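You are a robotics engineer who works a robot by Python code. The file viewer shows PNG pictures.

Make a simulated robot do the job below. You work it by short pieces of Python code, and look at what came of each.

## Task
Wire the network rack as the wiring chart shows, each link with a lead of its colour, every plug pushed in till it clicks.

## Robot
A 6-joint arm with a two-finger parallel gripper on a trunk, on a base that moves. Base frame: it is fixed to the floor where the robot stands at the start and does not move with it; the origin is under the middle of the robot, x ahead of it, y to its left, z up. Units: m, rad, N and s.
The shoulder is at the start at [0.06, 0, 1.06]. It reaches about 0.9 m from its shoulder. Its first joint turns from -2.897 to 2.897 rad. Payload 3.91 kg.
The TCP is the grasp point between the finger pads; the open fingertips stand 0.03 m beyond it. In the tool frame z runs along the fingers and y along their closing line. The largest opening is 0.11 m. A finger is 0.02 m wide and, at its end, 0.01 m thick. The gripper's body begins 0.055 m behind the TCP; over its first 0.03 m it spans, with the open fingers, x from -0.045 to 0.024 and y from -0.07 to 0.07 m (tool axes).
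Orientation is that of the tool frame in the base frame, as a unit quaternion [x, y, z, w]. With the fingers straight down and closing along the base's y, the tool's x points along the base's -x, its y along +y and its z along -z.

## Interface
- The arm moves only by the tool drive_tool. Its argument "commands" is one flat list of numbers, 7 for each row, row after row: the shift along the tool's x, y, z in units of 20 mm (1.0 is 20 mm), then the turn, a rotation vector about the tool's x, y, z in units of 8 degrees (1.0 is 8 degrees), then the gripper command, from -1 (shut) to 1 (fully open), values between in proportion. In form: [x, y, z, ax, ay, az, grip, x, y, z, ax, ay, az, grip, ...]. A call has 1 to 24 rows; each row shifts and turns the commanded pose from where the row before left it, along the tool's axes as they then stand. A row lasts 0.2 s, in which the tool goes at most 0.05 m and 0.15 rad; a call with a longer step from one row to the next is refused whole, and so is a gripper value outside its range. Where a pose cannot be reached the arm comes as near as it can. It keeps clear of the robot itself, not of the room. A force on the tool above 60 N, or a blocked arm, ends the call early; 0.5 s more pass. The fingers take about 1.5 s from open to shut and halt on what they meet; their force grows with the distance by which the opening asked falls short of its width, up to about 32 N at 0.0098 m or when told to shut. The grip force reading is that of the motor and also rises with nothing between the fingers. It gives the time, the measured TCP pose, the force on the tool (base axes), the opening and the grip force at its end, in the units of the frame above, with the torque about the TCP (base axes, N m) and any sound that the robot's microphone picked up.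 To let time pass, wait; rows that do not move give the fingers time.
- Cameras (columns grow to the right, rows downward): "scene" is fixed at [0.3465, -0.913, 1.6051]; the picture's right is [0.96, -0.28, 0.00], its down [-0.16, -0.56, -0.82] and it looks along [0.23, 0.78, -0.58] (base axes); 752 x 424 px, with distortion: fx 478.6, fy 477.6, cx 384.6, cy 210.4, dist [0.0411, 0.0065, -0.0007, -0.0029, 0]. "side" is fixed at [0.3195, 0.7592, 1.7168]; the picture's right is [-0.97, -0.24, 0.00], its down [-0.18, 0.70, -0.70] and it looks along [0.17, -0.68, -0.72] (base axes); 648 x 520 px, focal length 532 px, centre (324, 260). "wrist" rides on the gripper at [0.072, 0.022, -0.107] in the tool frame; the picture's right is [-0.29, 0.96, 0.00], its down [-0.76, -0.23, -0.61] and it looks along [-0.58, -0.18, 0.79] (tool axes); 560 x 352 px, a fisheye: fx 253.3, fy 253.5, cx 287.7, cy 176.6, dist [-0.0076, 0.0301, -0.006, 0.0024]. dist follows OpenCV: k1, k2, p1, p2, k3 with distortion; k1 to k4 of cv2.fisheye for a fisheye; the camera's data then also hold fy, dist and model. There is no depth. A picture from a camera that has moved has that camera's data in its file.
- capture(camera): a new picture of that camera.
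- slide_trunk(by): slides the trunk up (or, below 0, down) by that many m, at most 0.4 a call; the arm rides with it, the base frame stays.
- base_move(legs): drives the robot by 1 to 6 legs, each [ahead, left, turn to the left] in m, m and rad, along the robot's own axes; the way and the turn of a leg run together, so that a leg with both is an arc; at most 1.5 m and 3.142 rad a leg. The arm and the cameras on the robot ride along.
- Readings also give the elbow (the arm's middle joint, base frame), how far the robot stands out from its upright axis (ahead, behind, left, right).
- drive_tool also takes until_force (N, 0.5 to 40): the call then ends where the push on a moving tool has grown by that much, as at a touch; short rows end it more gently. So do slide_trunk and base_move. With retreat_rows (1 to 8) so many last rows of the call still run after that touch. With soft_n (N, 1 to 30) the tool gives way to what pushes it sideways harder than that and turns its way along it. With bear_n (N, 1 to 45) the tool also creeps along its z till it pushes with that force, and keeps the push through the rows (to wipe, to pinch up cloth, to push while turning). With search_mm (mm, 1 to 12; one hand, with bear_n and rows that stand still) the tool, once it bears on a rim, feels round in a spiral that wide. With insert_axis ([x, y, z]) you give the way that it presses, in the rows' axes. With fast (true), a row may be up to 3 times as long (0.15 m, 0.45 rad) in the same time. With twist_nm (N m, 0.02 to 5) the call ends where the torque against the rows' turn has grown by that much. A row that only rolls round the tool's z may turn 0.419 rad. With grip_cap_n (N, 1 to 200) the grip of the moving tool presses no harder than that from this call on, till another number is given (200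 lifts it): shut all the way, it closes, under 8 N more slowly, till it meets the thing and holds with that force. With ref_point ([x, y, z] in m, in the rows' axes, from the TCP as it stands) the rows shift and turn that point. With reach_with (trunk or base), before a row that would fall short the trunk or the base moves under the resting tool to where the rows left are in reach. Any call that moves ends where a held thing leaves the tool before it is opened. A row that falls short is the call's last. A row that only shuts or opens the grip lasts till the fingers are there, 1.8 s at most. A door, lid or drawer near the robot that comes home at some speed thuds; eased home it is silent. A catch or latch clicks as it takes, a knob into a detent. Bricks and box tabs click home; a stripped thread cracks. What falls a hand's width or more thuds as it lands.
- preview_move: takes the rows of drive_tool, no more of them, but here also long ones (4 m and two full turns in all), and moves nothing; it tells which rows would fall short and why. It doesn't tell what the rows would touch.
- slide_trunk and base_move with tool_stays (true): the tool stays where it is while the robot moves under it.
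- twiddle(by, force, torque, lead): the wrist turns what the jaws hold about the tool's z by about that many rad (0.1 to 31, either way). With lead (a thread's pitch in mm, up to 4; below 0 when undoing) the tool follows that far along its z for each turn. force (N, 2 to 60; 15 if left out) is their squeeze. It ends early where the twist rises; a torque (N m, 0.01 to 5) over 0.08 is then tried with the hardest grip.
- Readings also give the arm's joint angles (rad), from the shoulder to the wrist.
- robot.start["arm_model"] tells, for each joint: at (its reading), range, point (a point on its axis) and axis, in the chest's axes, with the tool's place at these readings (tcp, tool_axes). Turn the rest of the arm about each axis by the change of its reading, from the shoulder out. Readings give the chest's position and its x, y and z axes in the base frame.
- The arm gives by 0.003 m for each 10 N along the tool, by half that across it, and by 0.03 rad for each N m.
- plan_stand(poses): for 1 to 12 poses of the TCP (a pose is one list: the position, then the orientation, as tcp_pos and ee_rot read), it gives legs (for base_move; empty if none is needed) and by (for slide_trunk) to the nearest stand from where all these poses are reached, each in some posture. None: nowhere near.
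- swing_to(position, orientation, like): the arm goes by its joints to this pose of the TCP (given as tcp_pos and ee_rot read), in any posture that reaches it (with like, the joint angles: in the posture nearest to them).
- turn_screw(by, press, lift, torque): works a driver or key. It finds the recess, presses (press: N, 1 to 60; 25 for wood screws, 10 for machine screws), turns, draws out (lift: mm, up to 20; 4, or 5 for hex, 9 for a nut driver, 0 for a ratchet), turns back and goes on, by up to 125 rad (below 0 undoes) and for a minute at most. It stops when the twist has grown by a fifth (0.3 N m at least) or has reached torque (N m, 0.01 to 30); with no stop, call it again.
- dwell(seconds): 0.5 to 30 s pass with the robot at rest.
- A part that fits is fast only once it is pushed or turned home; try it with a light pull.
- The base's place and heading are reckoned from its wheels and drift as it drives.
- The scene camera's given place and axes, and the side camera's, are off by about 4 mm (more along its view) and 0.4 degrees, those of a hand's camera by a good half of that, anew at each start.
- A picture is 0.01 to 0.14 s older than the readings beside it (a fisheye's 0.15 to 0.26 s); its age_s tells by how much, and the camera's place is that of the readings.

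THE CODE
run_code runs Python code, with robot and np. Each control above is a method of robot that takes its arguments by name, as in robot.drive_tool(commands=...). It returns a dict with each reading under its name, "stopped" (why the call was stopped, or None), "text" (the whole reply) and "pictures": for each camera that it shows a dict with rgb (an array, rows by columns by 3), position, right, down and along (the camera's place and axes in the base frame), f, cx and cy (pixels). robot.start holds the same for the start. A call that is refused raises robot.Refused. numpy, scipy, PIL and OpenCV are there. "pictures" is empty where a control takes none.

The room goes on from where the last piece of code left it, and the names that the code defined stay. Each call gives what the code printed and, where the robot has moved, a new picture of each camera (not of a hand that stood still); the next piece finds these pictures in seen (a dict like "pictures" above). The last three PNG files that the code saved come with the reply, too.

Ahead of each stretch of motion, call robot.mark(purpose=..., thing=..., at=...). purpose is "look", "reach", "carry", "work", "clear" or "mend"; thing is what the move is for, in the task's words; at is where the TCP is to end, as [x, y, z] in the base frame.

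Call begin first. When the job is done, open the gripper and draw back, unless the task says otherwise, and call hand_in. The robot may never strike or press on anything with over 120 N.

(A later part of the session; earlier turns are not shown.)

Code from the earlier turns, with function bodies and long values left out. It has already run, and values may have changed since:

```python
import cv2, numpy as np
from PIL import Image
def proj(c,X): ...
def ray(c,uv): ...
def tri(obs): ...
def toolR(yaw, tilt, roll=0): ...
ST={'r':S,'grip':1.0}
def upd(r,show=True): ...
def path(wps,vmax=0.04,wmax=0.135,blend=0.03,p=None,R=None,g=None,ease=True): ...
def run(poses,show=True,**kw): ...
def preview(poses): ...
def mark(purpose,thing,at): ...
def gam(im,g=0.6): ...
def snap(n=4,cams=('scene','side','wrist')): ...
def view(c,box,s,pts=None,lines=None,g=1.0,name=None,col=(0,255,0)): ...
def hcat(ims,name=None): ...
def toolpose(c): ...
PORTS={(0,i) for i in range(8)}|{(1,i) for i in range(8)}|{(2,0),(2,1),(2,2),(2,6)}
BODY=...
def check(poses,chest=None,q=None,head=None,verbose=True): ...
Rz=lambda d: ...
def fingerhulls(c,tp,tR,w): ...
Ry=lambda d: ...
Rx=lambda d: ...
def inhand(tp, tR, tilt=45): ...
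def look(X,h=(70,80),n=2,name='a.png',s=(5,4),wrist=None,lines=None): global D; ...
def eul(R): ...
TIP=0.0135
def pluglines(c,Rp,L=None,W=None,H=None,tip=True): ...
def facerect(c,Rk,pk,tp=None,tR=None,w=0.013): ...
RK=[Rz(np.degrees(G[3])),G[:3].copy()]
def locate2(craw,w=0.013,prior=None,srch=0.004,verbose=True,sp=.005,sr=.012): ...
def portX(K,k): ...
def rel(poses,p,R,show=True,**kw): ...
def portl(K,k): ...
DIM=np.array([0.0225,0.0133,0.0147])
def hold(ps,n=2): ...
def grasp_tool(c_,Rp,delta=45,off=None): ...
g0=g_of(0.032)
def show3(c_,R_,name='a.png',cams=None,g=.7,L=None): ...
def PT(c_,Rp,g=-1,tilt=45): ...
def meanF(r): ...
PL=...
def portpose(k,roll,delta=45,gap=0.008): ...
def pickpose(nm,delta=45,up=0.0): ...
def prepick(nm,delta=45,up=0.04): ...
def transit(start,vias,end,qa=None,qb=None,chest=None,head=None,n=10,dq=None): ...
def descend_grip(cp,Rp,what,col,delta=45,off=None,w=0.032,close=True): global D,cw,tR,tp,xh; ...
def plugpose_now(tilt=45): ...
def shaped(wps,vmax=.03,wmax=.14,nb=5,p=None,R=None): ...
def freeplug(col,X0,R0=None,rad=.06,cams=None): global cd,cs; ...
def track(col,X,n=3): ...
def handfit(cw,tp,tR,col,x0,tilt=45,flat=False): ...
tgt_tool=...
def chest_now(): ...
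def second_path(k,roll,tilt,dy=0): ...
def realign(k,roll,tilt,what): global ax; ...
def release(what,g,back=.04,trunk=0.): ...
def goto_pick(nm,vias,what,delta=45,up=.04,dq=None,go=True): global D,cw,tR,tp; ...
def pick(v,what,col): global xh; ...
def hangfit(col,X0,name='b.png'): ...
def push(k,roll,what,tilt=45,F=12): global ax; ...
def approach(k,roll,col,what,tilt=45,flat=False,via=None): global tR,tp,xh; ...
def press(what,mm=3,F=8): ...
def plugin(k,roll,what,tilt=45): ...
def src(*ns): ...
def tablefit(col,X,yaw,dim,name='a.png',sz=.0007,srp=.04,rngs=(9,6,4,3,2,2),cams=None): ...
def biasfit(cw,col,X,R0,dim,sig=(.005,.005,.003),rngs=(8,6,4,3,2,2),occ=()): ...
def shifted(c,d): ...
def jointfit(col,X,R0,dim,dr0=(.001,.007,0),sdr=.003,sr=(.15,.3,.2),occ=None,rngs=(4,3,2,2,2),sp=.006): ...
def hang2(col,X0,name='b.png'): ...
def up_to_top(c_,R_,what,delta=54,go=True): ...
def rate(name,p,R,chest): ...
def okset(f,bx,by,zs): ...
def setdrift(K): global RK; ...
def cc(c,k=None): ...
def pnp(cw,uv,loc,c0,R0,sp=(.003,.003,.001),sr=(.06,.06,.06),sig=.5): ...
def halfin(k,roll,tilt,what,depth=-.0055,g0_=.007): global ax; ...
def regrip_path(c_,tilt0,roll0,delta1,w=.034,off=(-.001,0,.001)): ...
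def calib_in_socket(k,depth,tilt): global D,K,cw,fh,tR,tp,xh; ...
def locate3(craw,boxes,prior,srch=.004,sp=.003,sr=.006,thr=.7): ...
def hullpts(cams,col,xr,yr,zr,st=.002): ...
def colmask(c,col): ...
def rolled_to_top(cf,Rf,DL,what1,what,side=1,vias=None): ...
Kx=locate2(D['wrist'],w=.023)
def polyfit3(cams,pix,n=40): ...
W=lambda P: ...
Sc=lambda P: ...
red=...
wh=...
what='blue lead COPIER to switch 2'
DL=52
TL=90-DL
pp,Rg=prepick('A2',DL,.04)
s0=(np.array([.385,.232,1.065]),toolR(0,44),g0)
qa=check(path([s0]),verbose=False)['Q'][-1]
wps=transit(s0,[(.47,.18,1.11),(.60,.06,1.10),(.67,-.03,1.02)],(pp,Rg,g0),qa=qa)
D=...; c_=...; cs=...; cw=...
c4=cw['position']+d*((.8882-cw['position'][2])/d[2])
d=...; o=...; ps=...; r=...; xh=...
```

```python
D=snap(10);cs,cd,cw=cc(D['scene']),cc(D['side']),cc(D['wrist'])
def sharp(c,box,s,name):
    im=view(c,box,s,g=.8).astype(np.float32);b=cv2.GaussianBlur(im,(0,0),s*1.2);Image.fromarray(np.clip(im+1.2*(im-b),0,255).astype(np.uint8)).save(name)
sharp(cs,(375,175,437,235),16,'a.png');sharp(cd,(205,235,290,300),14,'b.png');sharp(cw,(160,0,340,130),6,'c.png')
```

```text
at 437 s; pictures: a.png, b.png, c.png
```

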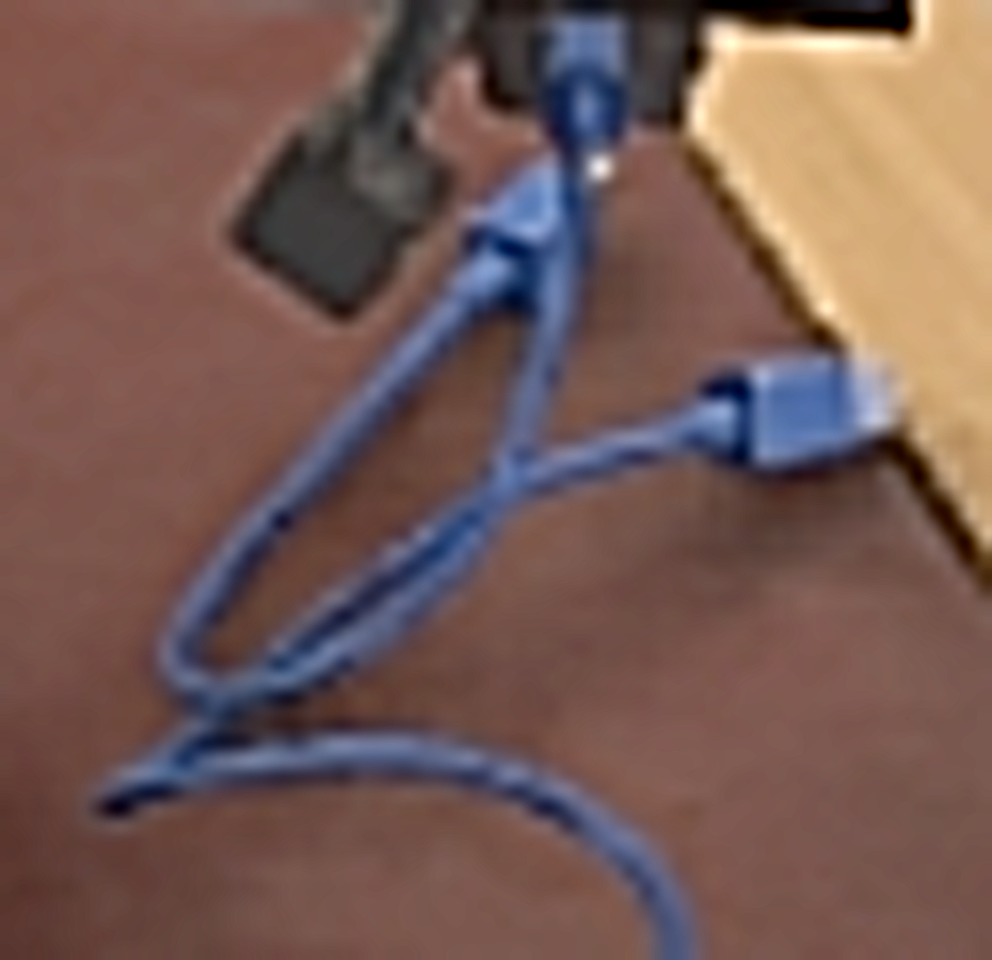

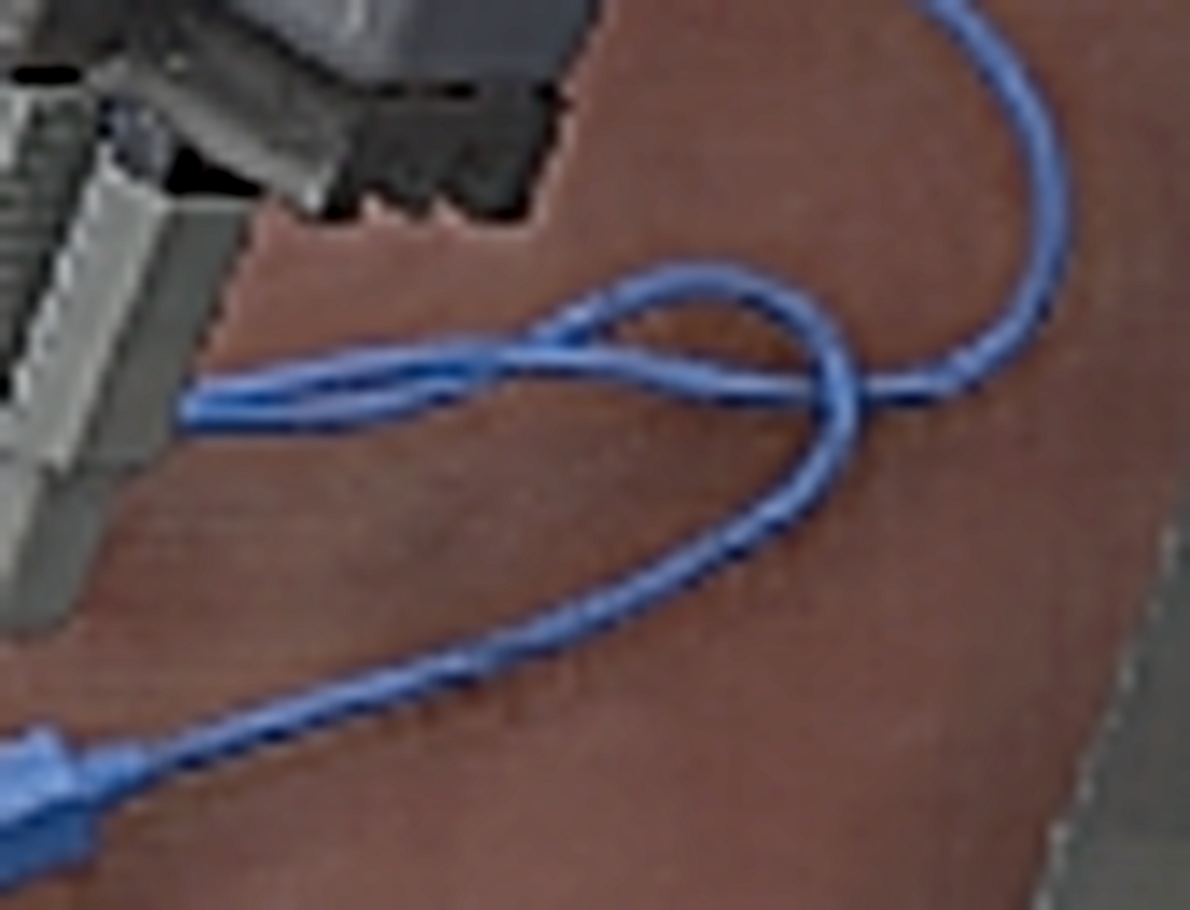

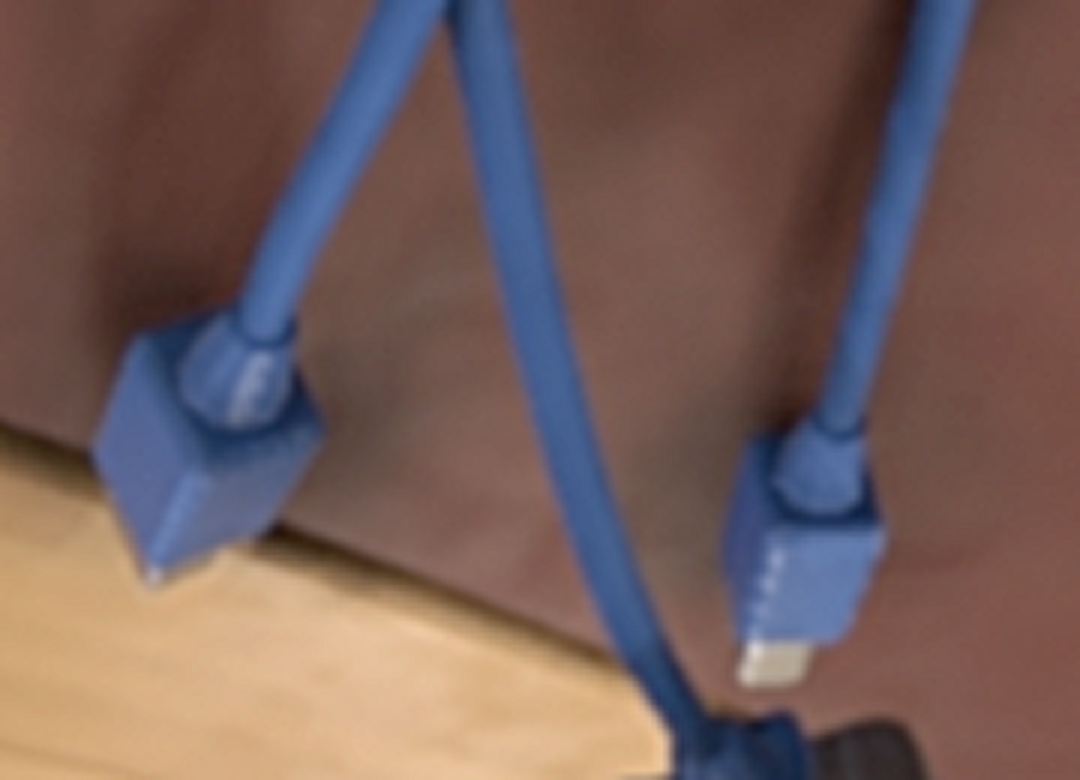

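```python
w=[PT((.73,.105,.975),Rz(58),tilt=TL),PT((.72,.055,1.05),Rz(38),tilt=TL),PT((.72,.04,1.11),Rz(20),tilt=TL),PT((.735,.07,1.17),Rz(8),tilt=TL),PT((.735,.085,1.225),Rz(0),tilt=TL)]
ps=path(w,vmax=.022,wmax=.1,blend=.02);o=check(ps)
mark('carry',what,w[-1][0]);r=run(hold(ps,3));look(np.array([.67,.0,.95]),h=(55,55),s=(6,5),n=1)
```

```text
{'n': 17, 'err': np.float64(0.0), 'elbx': np.float64(0.198), 'step': array([0.04, 0.05, 0.08, 0.09, 0.07, 0.16]), 'marg': array([2.7 , 1.19, 0.77, 2.13, 0.83, 1.51]), 'q': array([-0.17,  0.51,  0.81, -0.12,  1.17,  0.19]), 'minq5': np.float64(0.76), 'clr': {}}
t 440.6 p [0.7165 0.083  1.2487] F [-0.1, 0.2, 0.2] w 0.0129 gf 32.1 q [-0.154, 0.511, 0.0, 0.805, -0.106, 1.171, 0.175] | stop: None ['mean force: [-0.02, -0.03, -0.26]', "joints allow a turn about the tool's z of: [2.793, -3.142]"]
boxes (350, 145, 460, 255) (180, 162, 318, 299) second starts at 664
at 441 s; pictures: scene, wrist, side, a.png
```

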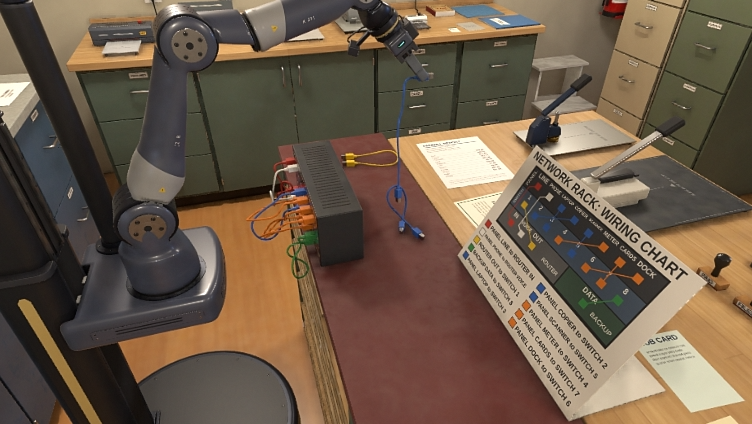

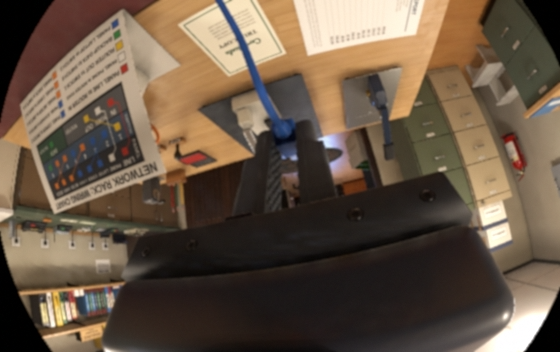

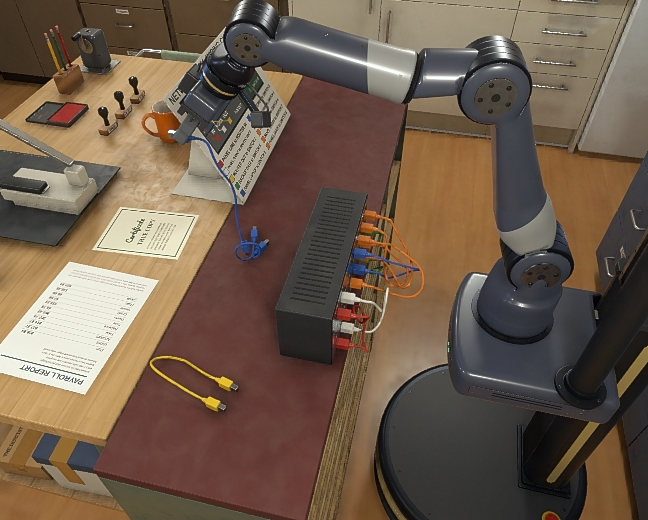

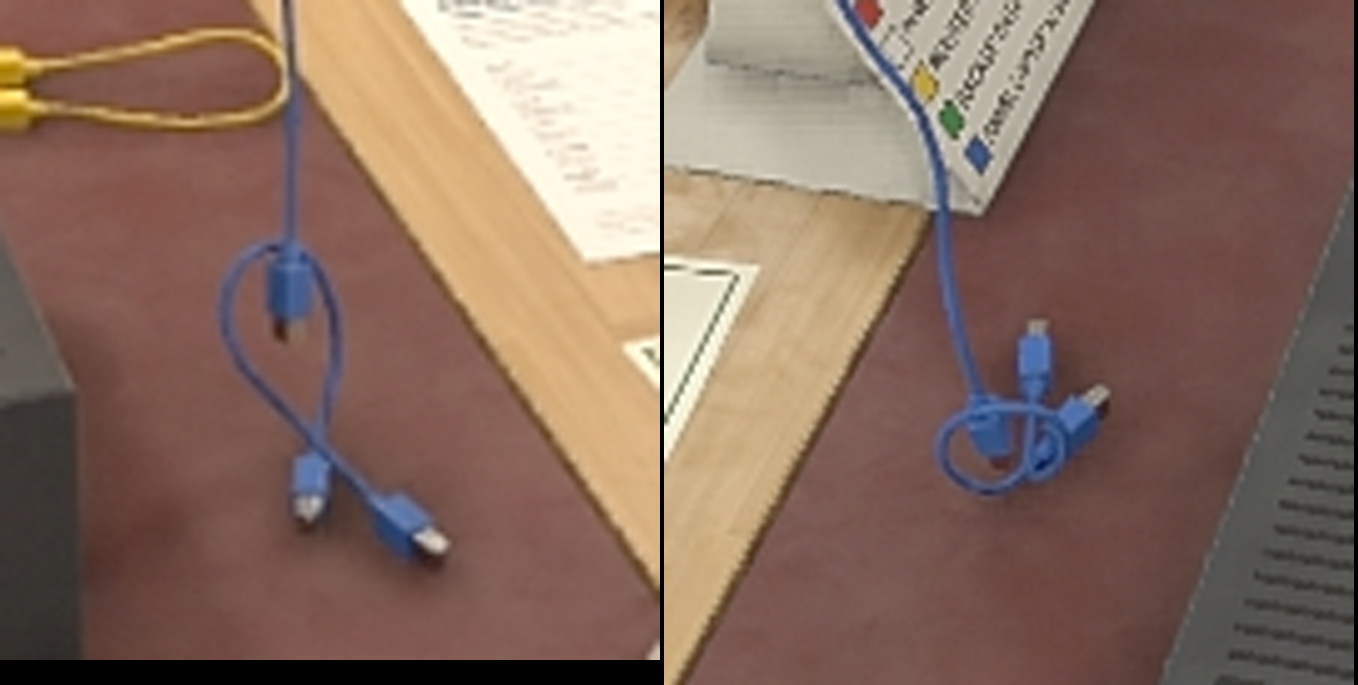

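```python
w=[PT((.735,.03,1.20),Rz(0),tilt=TL)]
ps=path(w,vmax=.014,wmax=.1,blend=.02)
mark('mend',what+', free it from the other blue lead',w[-1][0]);r=run(hold(ps,3));look(np.array([.67,.0,.93]),h=(45,45),s=(7,6),n=1)
```

```text
t 442.6 p [0.7161 0.0299 1.2224] F [-0.3, 0.0, 0.0] w 0.0129 gf 31.8 q [-0.051, 0.485, 0.0, 0.918, -0.051, 1.08, 0.075] | stop: None ['mean force: [-0.07, -0.11, -0.11]', "joints allow a turn about the tool's z of: [2.793, -2.967]"]
boxes (359, 162, 449, 252) (194, 181, 306, 294) second starts at 634
at 443 s; pictures: scene, wrist, side, a.png
```

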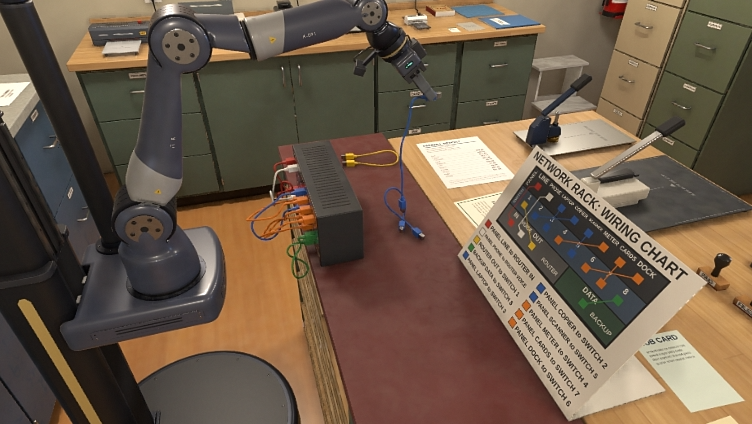

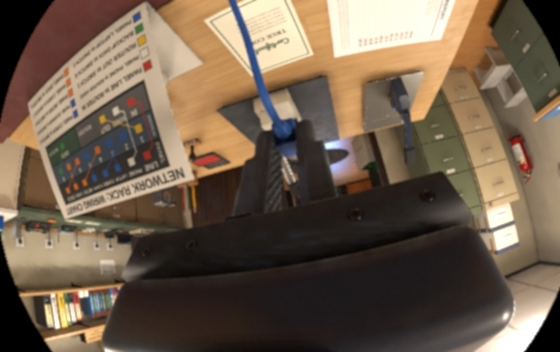

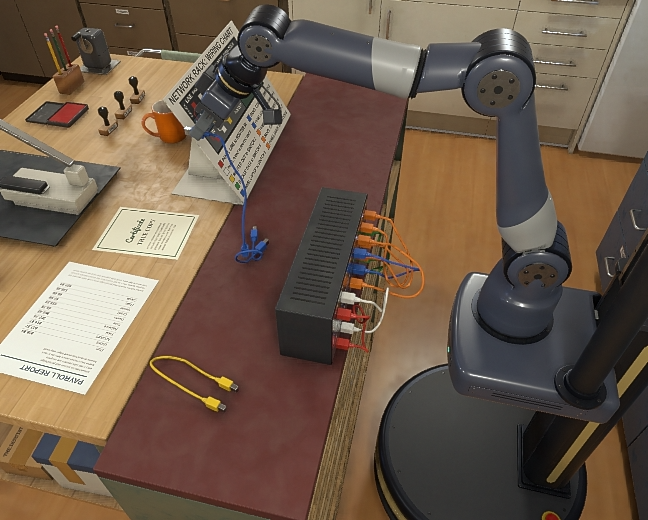

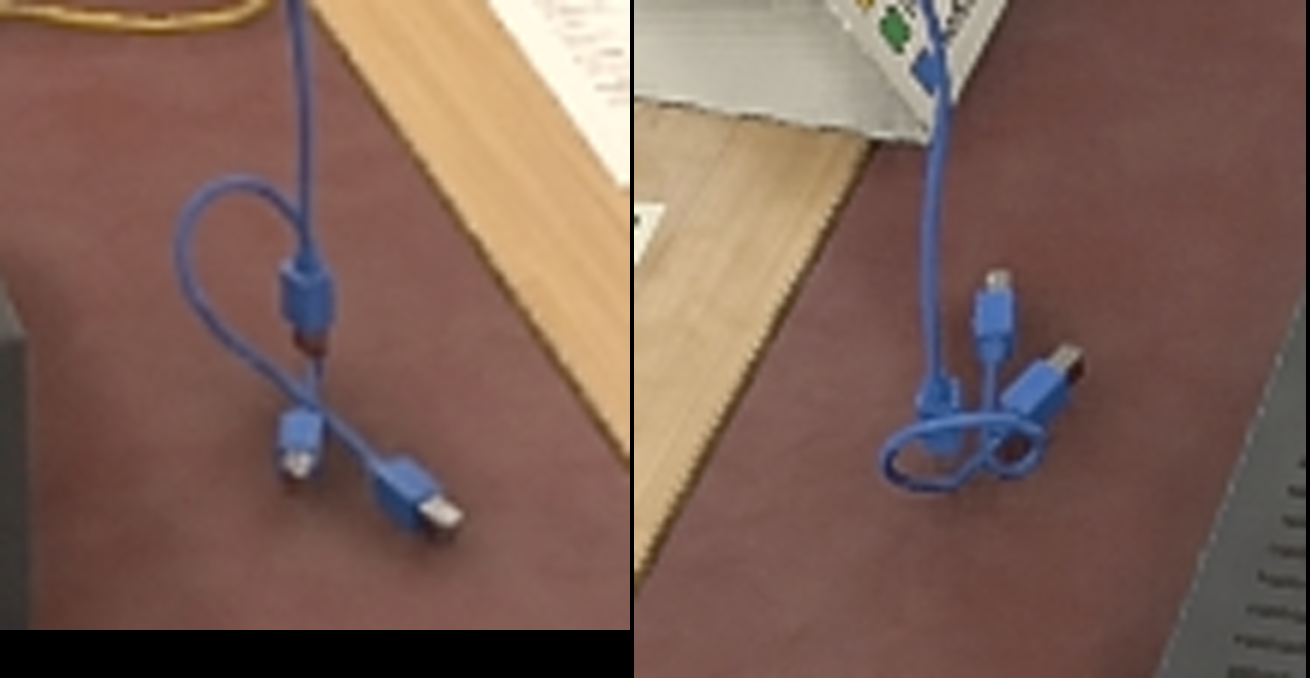

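```python
w=[PT((.738,.02,1.285),Rx(-12),tilt=TL),PT((.70,.06,1.335),Rx(-42),tilt=TL),PT((.576,.152,1.338),Rx(-90),tilt=TL)]
ps=shaped(w,vmax=.026,wmax=.135);o=check(ps);preview(ps)
mark('carry',what,w[-1][0]);r=run(ps)
track('blue',(.528,.135,1.065),3)
D=snap(1);cs,cd,cw=cc(D['scene']),cc(D['side']),cc(D['wrist']);X=np.array([.53,.13,1.06]);u=proj(cs,X)[0];v=proj(cd,X)[0]
hcat([view(cs,(u[0]-16,u[1]-22,u[0]+16,u[1]+18),14,g=.7),view(cd,(v[0]-16,v[1]-22,v[0]+16,v[1]+18),14,g=.7),view(cs,(290,5,370,165),3.5,g=.7)],'a.png')
```

```text
{'n': 18, 'err': np.float64(0.0), 'elbx': np.float64(0.15), 'step': array([0.07, 0.02, 0.09, 0.14, 0.07, 0.02]), 'marg': array([2.06, 1.51, 0.52, 1.29, 0.29, 2.92]), 'q': array([-0.8 ,  0.45,  1.12, -1.57,  1.72, -0.01]), 'minq5': np.float64(0.99), 'clr': {}}
18 every row is in reach
t 448.8 p [0.5564 0.1779 1.3371] F [0.3, -0.1, -0.1] w 0.0129 gf 31.6 q [-0.799, 0.443, 0.0, 1.119, -1.574, 1.721, -0.009] | stop: None ["joints allow a turn about the tool's z of: [2.967, -2.967]"]
449.3 [0.5187 0.1372 1.0634] [0.1574 0.2066]
450.0 [0.5186 0.1387 1.0652] [0.0544 0.0726]
450.5 [0.5187 0.1372 1.0634] [0.1574 0.2066]
at 451 s; pictures: scene, wrist, side, a.png
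```

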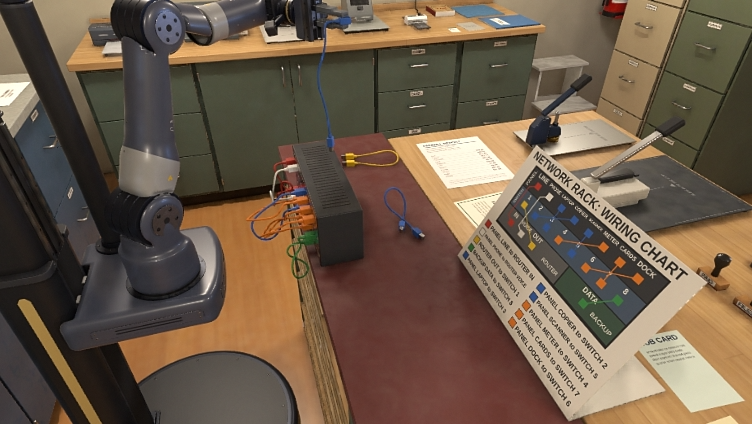

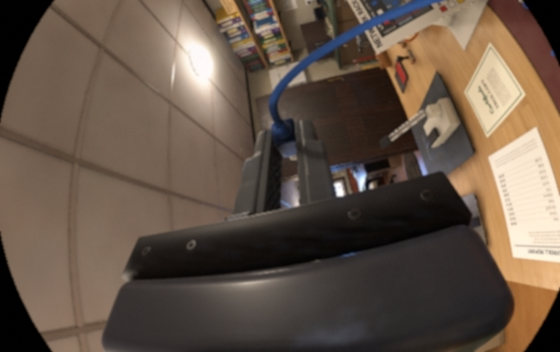

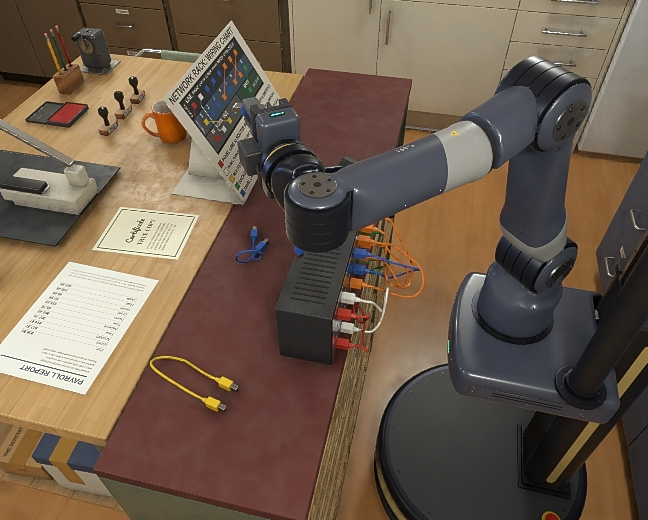

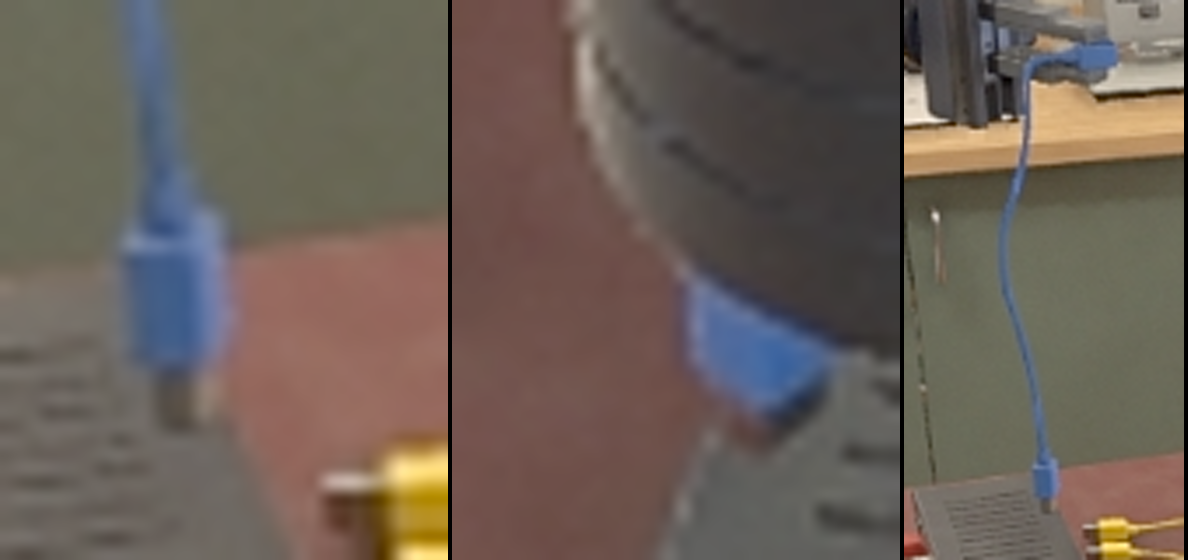

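```python
c0,R0=plugpose_now(TL);print(c0);y=c0[1];Rr=Rx(-90);X=portX(RK,(1,1));print(X)
w0=[PT((.583,y,1.326),Rr,tilt=TL),PT((.583,y,1.306),Rr,tilt=TL)]
w=[PT((.565,y,1.26),Rr,tilt=TL),PT((.522,y+.005,1.19),Rr,tilt=TL),PT((.458,.178,1.12),Rr,tilt=TL),PT((.405,.222,1.055),Rr,tilt=TL),PT((.398,.236,.99),RK[0]@Rr,tilt=TL),PT((.403,.230,.946),RK[0]@Rr,tilt=TL)]
ps=path(w0,vmax=.007,ease=False,blend=.003)+path(w,vmax=.028,wmax=.13,blend=.02,p=w0[-1][0],R=w0[-1][1],ease=True);o=check(ps);preview(ps);print(len(ps))
if o['err']<1e-3:
    mark('carry',what,w[-1][0]);r=run(ps);upd(robot.dwell(seconds=.6))
    look(np.array([.43,.17,.98]),h=(60,55),s=(5,4))
    K=locate2(D['wrist'],w=.0128)
```

```text
[0.5748 0.1535 1.3378]
[0.4395 0.1603 0.9452]
{'n': 22, 'err': np.float64(0.0), 'elbx': np.float64(0.14), 'step': array([0.05, 0.07, 0.08, 0.05, 0.03, 0.08]), 'marg': array([1.63, 1.07, 0.99, 1.29, 0.06, 1.91]), 'q': array([-1.22,  0.99,  1.6 , -1.09,  1.85,  1.09]), 'minq5': np.float64(1.61), 'clr': {}}
22 every row is in reach
22
t 456.1 p [0.3847 0.2527 0.9454] F [0.0, -0.3, 0.5] w 0.0129 gf 32.1 q [-1.216, 0.984, 0.0, 1.614, -1.093, 1.843, 1.098] | stop: None ["joints allow a turn about the tool's z of: [1.92, -4.014]"]
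t 456.7 p [0.3847 0.2526 0.9455] F [0.0, -0.2, 0.9] w 0.0129 gf 32.0 q [-1.216, 0.984, 0.0, 1.614, -1.093, 1.843, 1.098] | stop: None ['mean force: [-0.15, 0.08, -0.49]']
boxes (234, 114, 354, 224) (268, 236, 418, 374) second starts at 604
patches 5 shift [0.0024 0.0001 0.0004] rot [-0.003   0.0046  0.0107] med px 0.12
at 457 s; pictures: scene, wrist, side, a.png
```

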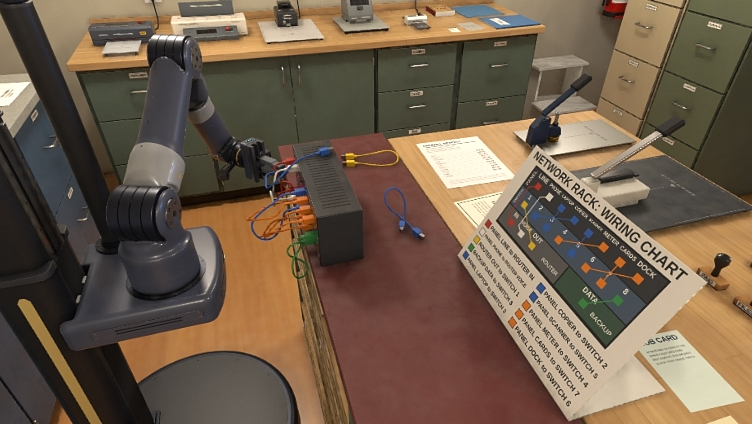

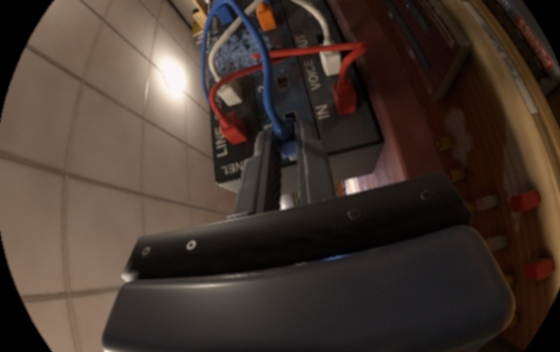

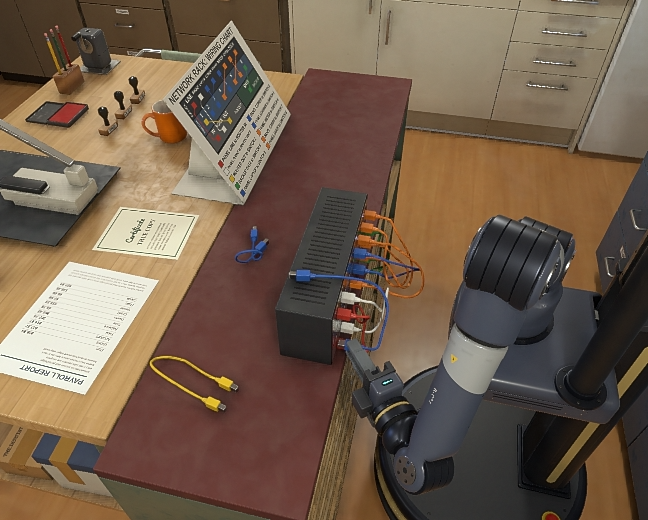

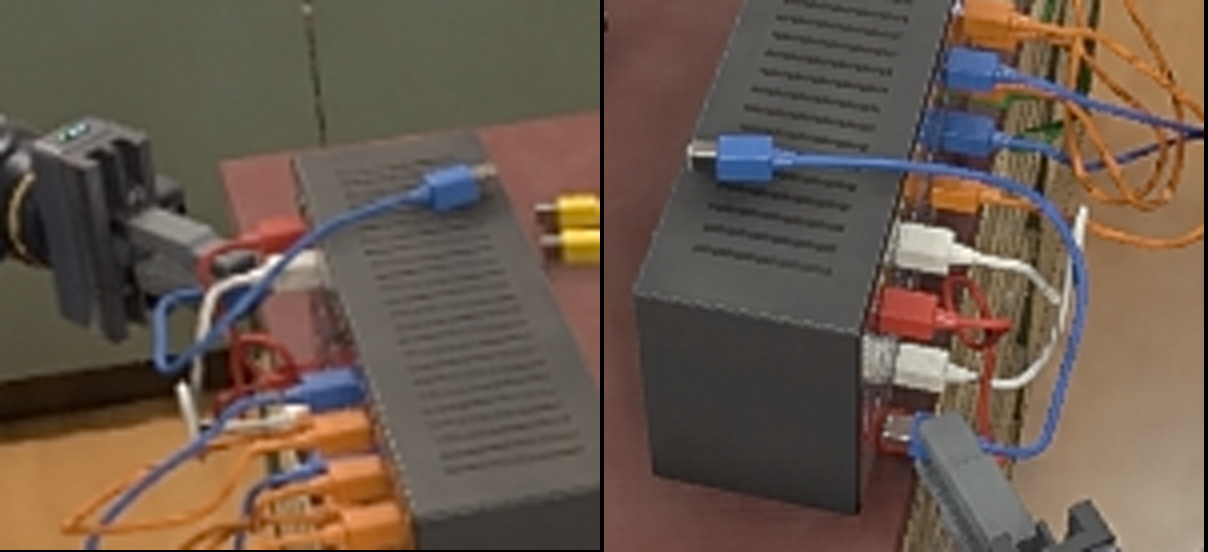

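```python
what1='blue lead COPIER to switch 2, plug into switch 2';k=(1,1)
tp,tR=toolpose(D['wrist']);xh=handfit(cc(D['wrist']),tp,tR,'blue',xh,TL,False)
Km=(RK[0],RK[1]+[.001,0,0]);fin=tgt_tool(Km,k,.0085,-90,xh,TL)
ps=path([(fin[0]+[0,.04,0],fin[1],-1),(*fin,-1)],vmax=.014,blend=.008,p=tp,R=tR);check(ps)
mark('carry',what1,fin[0]);r=rel(hold(ps,3),tp,tR);print(meanF(r))
look(np.array([.43,.15,.97]),h=(50,45),s=(6,5),n=4);Dw=D;cw=cc(D['wrist']);tp,tR=toolpose(D['wrist']);fh=inhand(tp,tR,TL)
K=locate2(D['wrist'],w=.0128)
im,m=facerect(cw,*Km,tp,tR,.013);Image.fromarray(gam(im[:,:900],.6)).save('b.png');view(cw,(200,20,400,220),4.5,g=.55,lines=[portl(Km,k_) for k_ in PORTS],name='c.png')
```

```text
xh [-0.     -0.0003 -0.0003  0.    ] edge bias px 0.2 13
{'n': 6, 'err': np.float64(0.0), 'elbx': np.float64(0.161), 'step': array([0.01, 0.01, 0.04, 0.01, 0.02, 0.03]), 'marg': array([1.65, 1.08, 0.83, 1.74, 0.18, 1.78]), 'q': array([-1.15,  0.92,  1.83, -1.12,  1.75,  1.22]), 'minq5': np.float64(1.65), 'clr': {('rack', 'fing'): (0.025, 1)}}
t 458.5 p [0.3861 0.184  0.947 ] F [0.8, 1.0, -0.1] w 0.0129 gf 32.1 q [-1.155, 0.915, 0.0, 1.831, -1.119, 1.752, 1.218] | stop: None ['mean force: [0.23, 1.35, 0.16]', "joints allow a turn about the tool's z of: [1.745, -4.189]"]
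[0.23 1.35 0.16]
boxes (246, 131, 346, 221) (283, 244, 408, 356) second starts at 604
patches 3 shift [ 0.0014 -0.0004  0.0003] rot [0.0048 0.0063 0.0046] med px 0.03
at 459 s; pictures: scene, wrist, side, a.png, b.png, c.png
```

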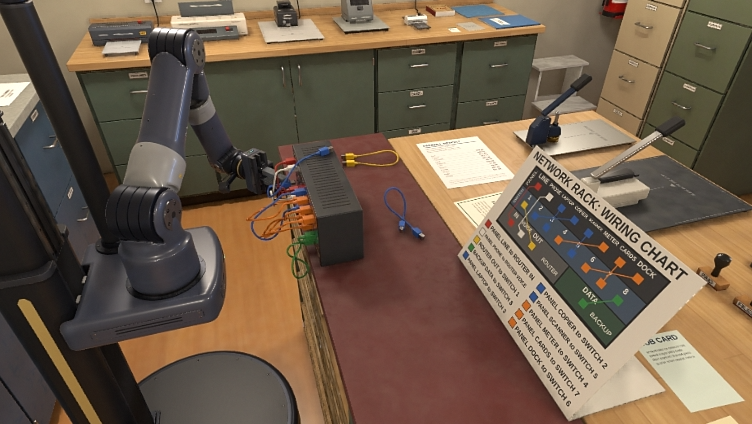

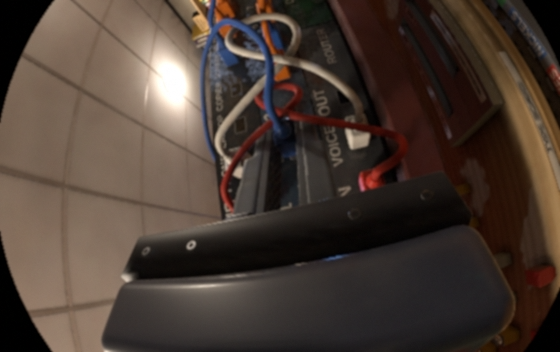

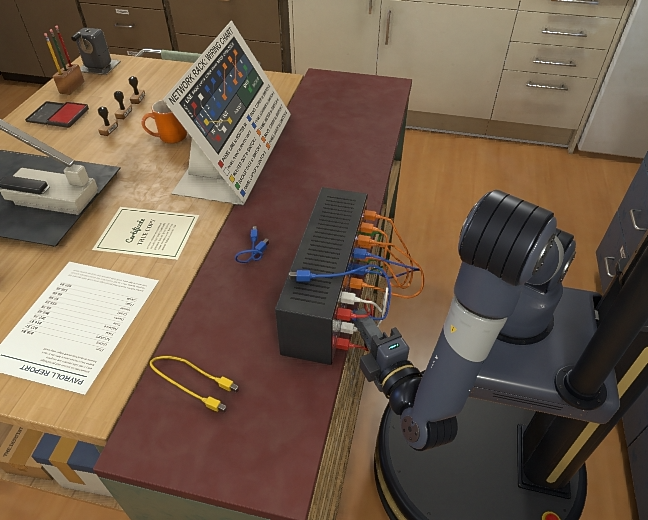

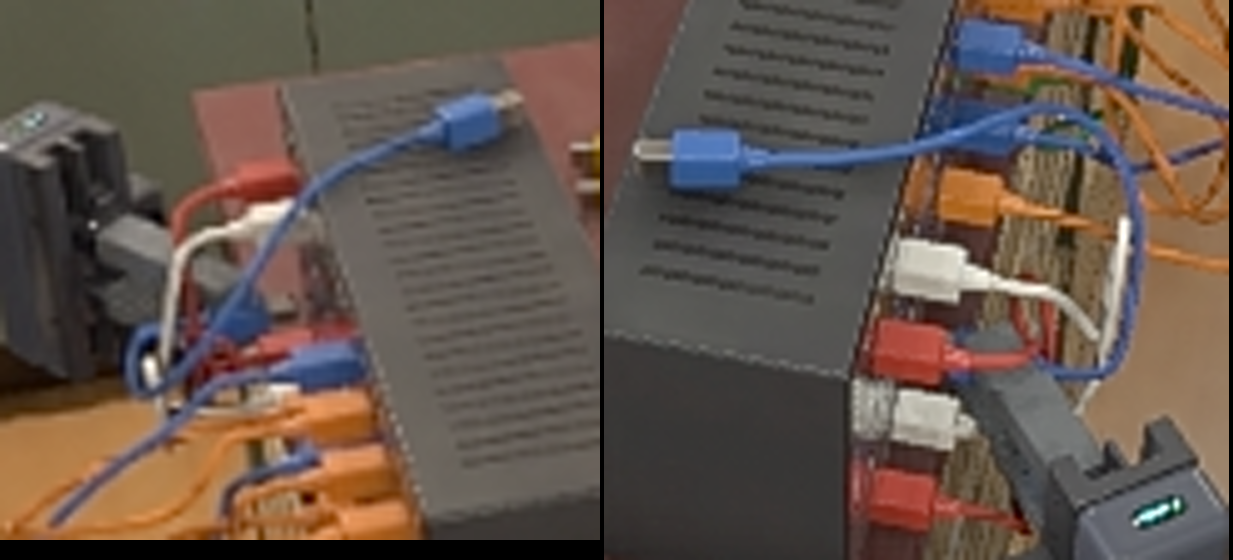

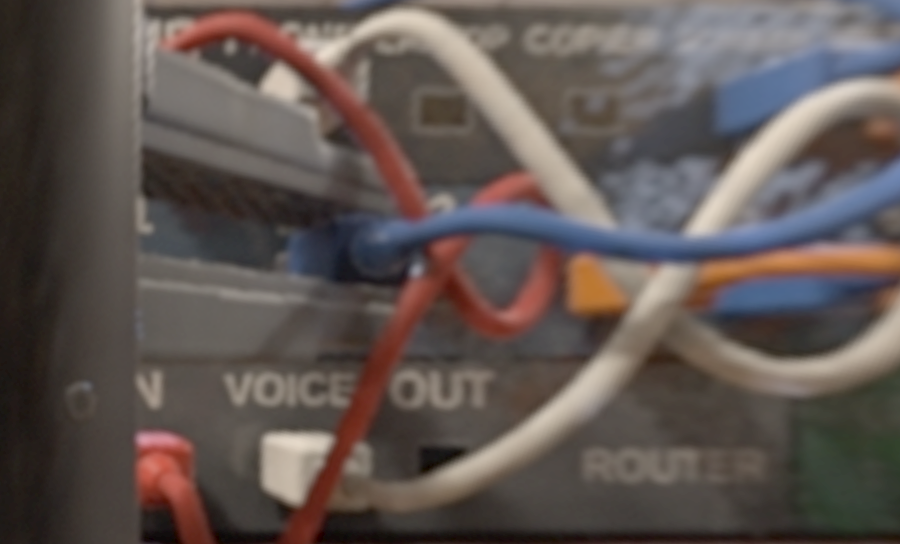

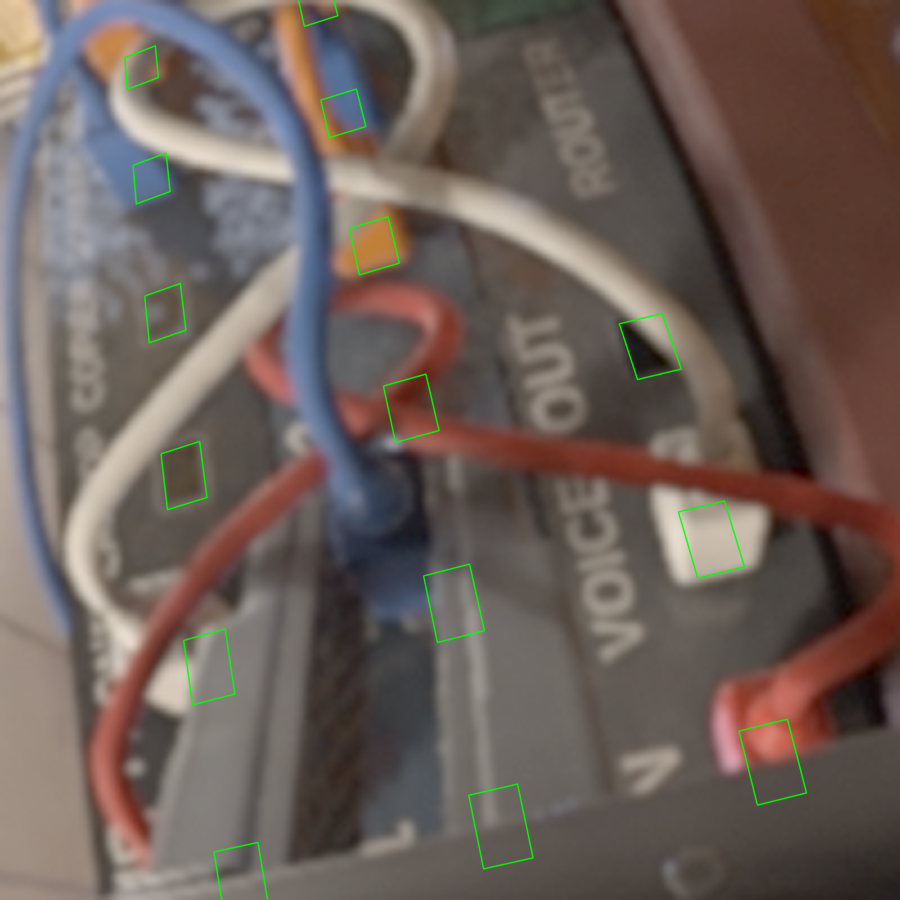

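```python
K=locate3(Dw['wrist'],[(220,366,292,420),(288,366,352,420),(388,366,442,420),(440,366,500,420),(578,440,680,495),(680,440,772,495),(560,84,628,140),(520,18,600,62),(142,366,178,420)],Km,thr=.72)
xh=handfit(cw,tp,tR,'blue',xh,TL,False);c_,R_=fh(xh);e=K[0].T@(c_+R_[:,0]*(TIP+DIM[0]/2)-portX(K,k));print('tip-port',e,eul(K[0].T@R_))
if abs(e[1])<.003 and abs(e[2])<.003 and e[0]<-.003:
    ok=plugin(k,-90,what1,TL);print(ok);look(np.array([.45,.15,.99]),h=(50,45),s=(6,5),n=4)
    cf,Rf=freeplug('blue',(.517,.15,1.027));show3(cf,Rf,'c.png',cams=(cs,cd),L=[np.array([cf,cf])],g=.8)
```

```text
scores [0.93, 0.86, 0.88, 0.95, 0.95, 0.77, 0.61, 0.96, 0.94] used 8 shift [ 0.0001 -0.0004  0.0004] rot [0.0028 0.0015 0.0014] res px [ 0.02  0.21 -0.31  0.01  0.46 -0.04 -0.05 -0.05  0.04 -0.01 -0.28  0.06  0.05 -0.11  0.08 -0.03]
xh [-0.     -0.0011 -0.0003  0.    ] edge bias px 1.07 17
tip-port [-0.0094  0.0006  0.0016] [  0.2  -0.1 -90.1]
t 460.5 p [0.3959 0.186  0.946 ] F [-4.0, 0.4, -0.1] w 0.0129 gf 32.0 q [-1.127, 0.929, 0.0, 1.799, -1.133, 1.754, 1.204] | stop: stopped in row 7: the force on the tool changed by as much as was asked; the commanded pose now lies on the row's line, as far along as the tool got ["joints allow a turn about the tool's z of: [1.745, -4.189]", "stopped in row 7: the force on the tool changed by as much as was asked; the commanded pose now lies on the row's line, as far along as the tool got"]
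short of home 0.0145 [0.01, -0.02, -0.04]
t 465.4 p [0.4101 0.1854 0.9456] F [-4.0, 0.9, 0.7] w 0.0129 gf 31.6 q [-1.087, 0.951, 0.0, 1.759, -1.147, 1.778, 1.178] | stop: stopped in row 4: it sank and bears again, or is held from two sides; the commanded pose is now the measured one ['mean force: [-7.08, -0.05, 0.38]', "joints allow a turn about the tool's z of: [1.745, -4.189]", 'the tool went since the first touch: [0.0136, -0.0009, 0.0002]', 'heard: snap', 'stopped in row 4: it sank and bears again, or is held from two sides; the commanded pose is now the measured one']
pull 0.0049 F [ 7.92 -0.06  1.96] moved [-0.0006  0.0002 -0.0005] [] None
True
boxes (253, 123, 353, 213) (272, 235, 397, 347) second starts at 604
free plug [0.5051 0.1612 1.0278] [23.6 -5.1 -3.9] 0.03 [16, 25]
at 466 s; pictures: scene, wrist, side, a.png, c.png
```

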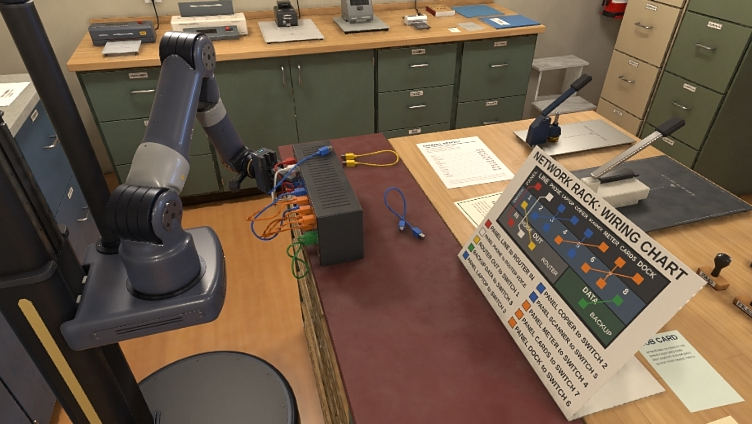

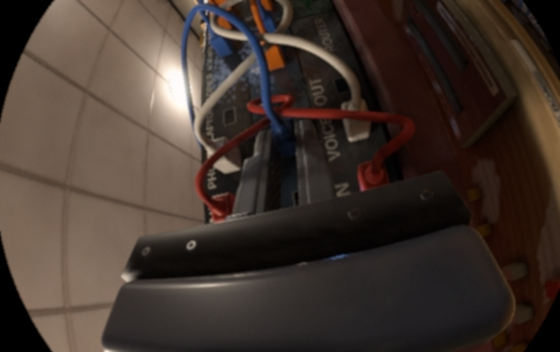

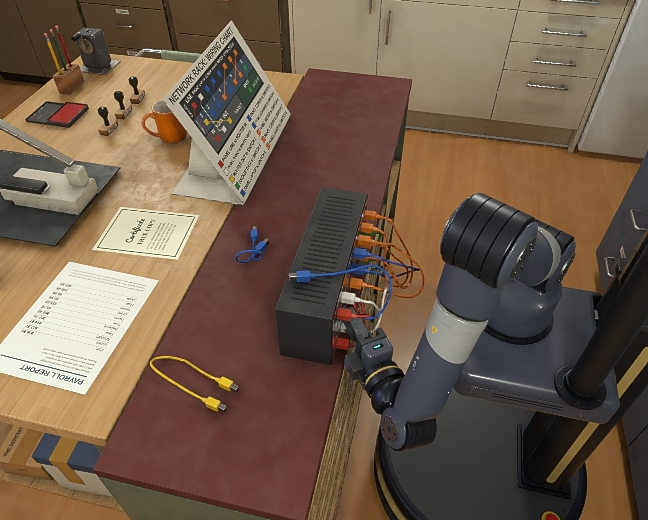

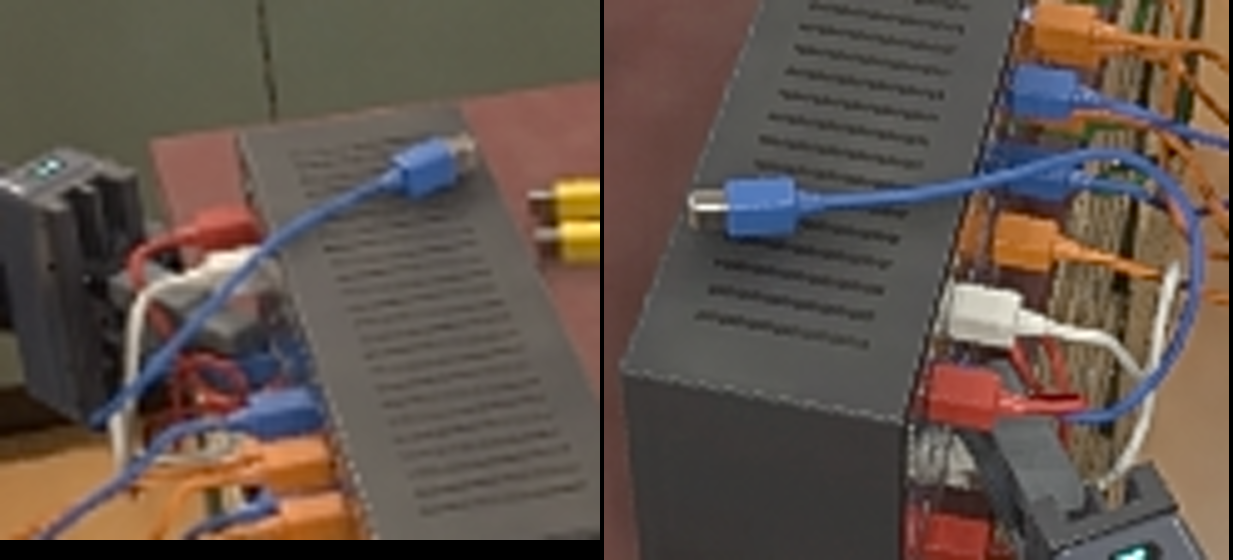

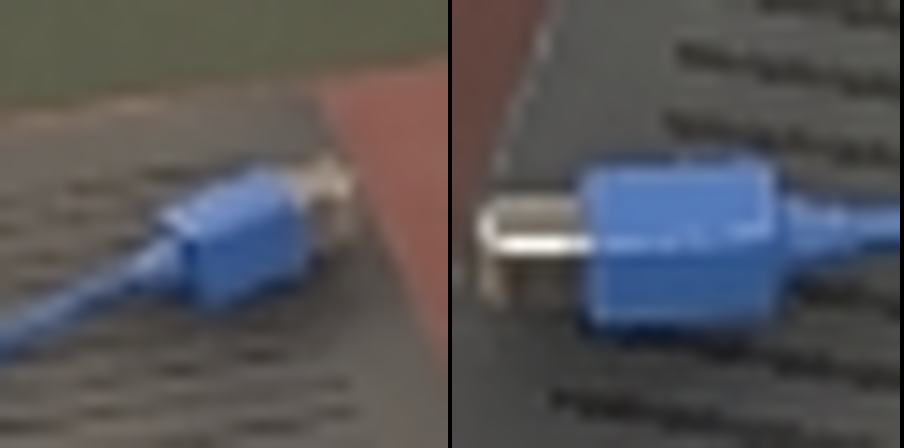

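```python
print(np.unique(BODY.round(3)[:,2]));
for z in np.unique(BODY.round(3)[:,2]): b=BODY[abs(BODY[:,2]-z)<.0006];print(z,b[:,0].min().round(3),b[:,0].max().round(3),b[:,1].min().round(3),b[:,1].max().round(3))
ch=ST['r']['chest position'];cf=np.array([.5058,.161,1.027]);Rf=Rz(23.6)@Ry(-4)
for d in(30,35,40,45):
  for z in(.88,.95,1.023,1.1):
    print(d,z,rate('top',*grasp_tool(cf,Rf,d),[ch[0],ch[1],z]),rate('COP-',*portpose((0,3),-90,d),[ch[0],ch[1],z]))
```

```text
[-0.16  -0.14  -0.135 -0.119 -0.115 -0.11  -0.098 -0.092 -0.085 -0.073 -0.06  -0.055]
-0.16 -0.042 0.042 -0.042 0.042
-0.14 0.064 0.1 0.006 0.044
-0.135 -0.042 0.042 -0.042 0.042
-0.119 0.064 0.1 0.006 0.044
-0.115 -0.042 0.042 -0.042 0.042
-0.11 -0.045 0.024 -0.07 0.07
-0.098 0.064 0.1 0.006 0.044
-0.092 -0.024 0.024 -0.07 0.07
-0.085 -0.045 -0.024 -0.035 0.035
-0.073 -0.024 0.024 -0.07 0.07
-0.06 -0.045 -0.024 -0.035 0.035
-0.055 -0.024 0.024 -0.07 0.07
30 0.88 top !ES(1.99,0.25,e-0.04) COP-(2.26,1.62,e0.06)
30 0.95 top !RSJ(2.15,0.10,e-0.01) COP-(2.33,1.60,e0.10)
30 1.023 top !SJ(2.27,0.32,e0.06) COP-(2.33,1.58,e0.15)
30 1.1 top !J(2.34,0.69,e0.16) COP-(2.26,1.56,e0.18)
35 0.88 top !E(1.93,0.39,e-0.04) COP-(2.21,1.68,e0.07)
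35 0.95 top !S(2.09,0.15,e-0.01) COP-(2.27,1.64,e0.11)
35 1.023 top !SJ(2.22,0.16,e0.05) COP-(2.27,1.60,e0.15)
35 1.1 top !J(2.31,0.51,e0.14) COP-(2.21,1.56,e0.18)
40 0.88 top !E(1.86,0.52,e-0.03) COP-(2.15,1.73,e0.08)
40 0.95 top !S(2.03,0.28,e-0.00) COP-(2.21,1.68,e0.11)
40 1.023 top !RSJ(2.16,0.10,e0.04) COP-(2.21,1.62,e0.15)
40 1.1 top !SJ(2.26,0.33,e0.12) COP-(2.15,1.57,e0.19)
45 0.88 top(1.79,0.65,e-0.02) COP-(2.09,1.78,e0.08)
45 0.95 top(1.96,0.42,e0.00) COP-(2.15,1.72,e0.12)
45 1.023 top !S(2.10,0.15,e0.04) COP-(2.15,1.65,e0.16)
45 1.1 top !SJ(2.21,0.17,e0.11) COP-(2.09,1.59,e0.19)
at 466 s; pictures: none, as the robot has not moved
```

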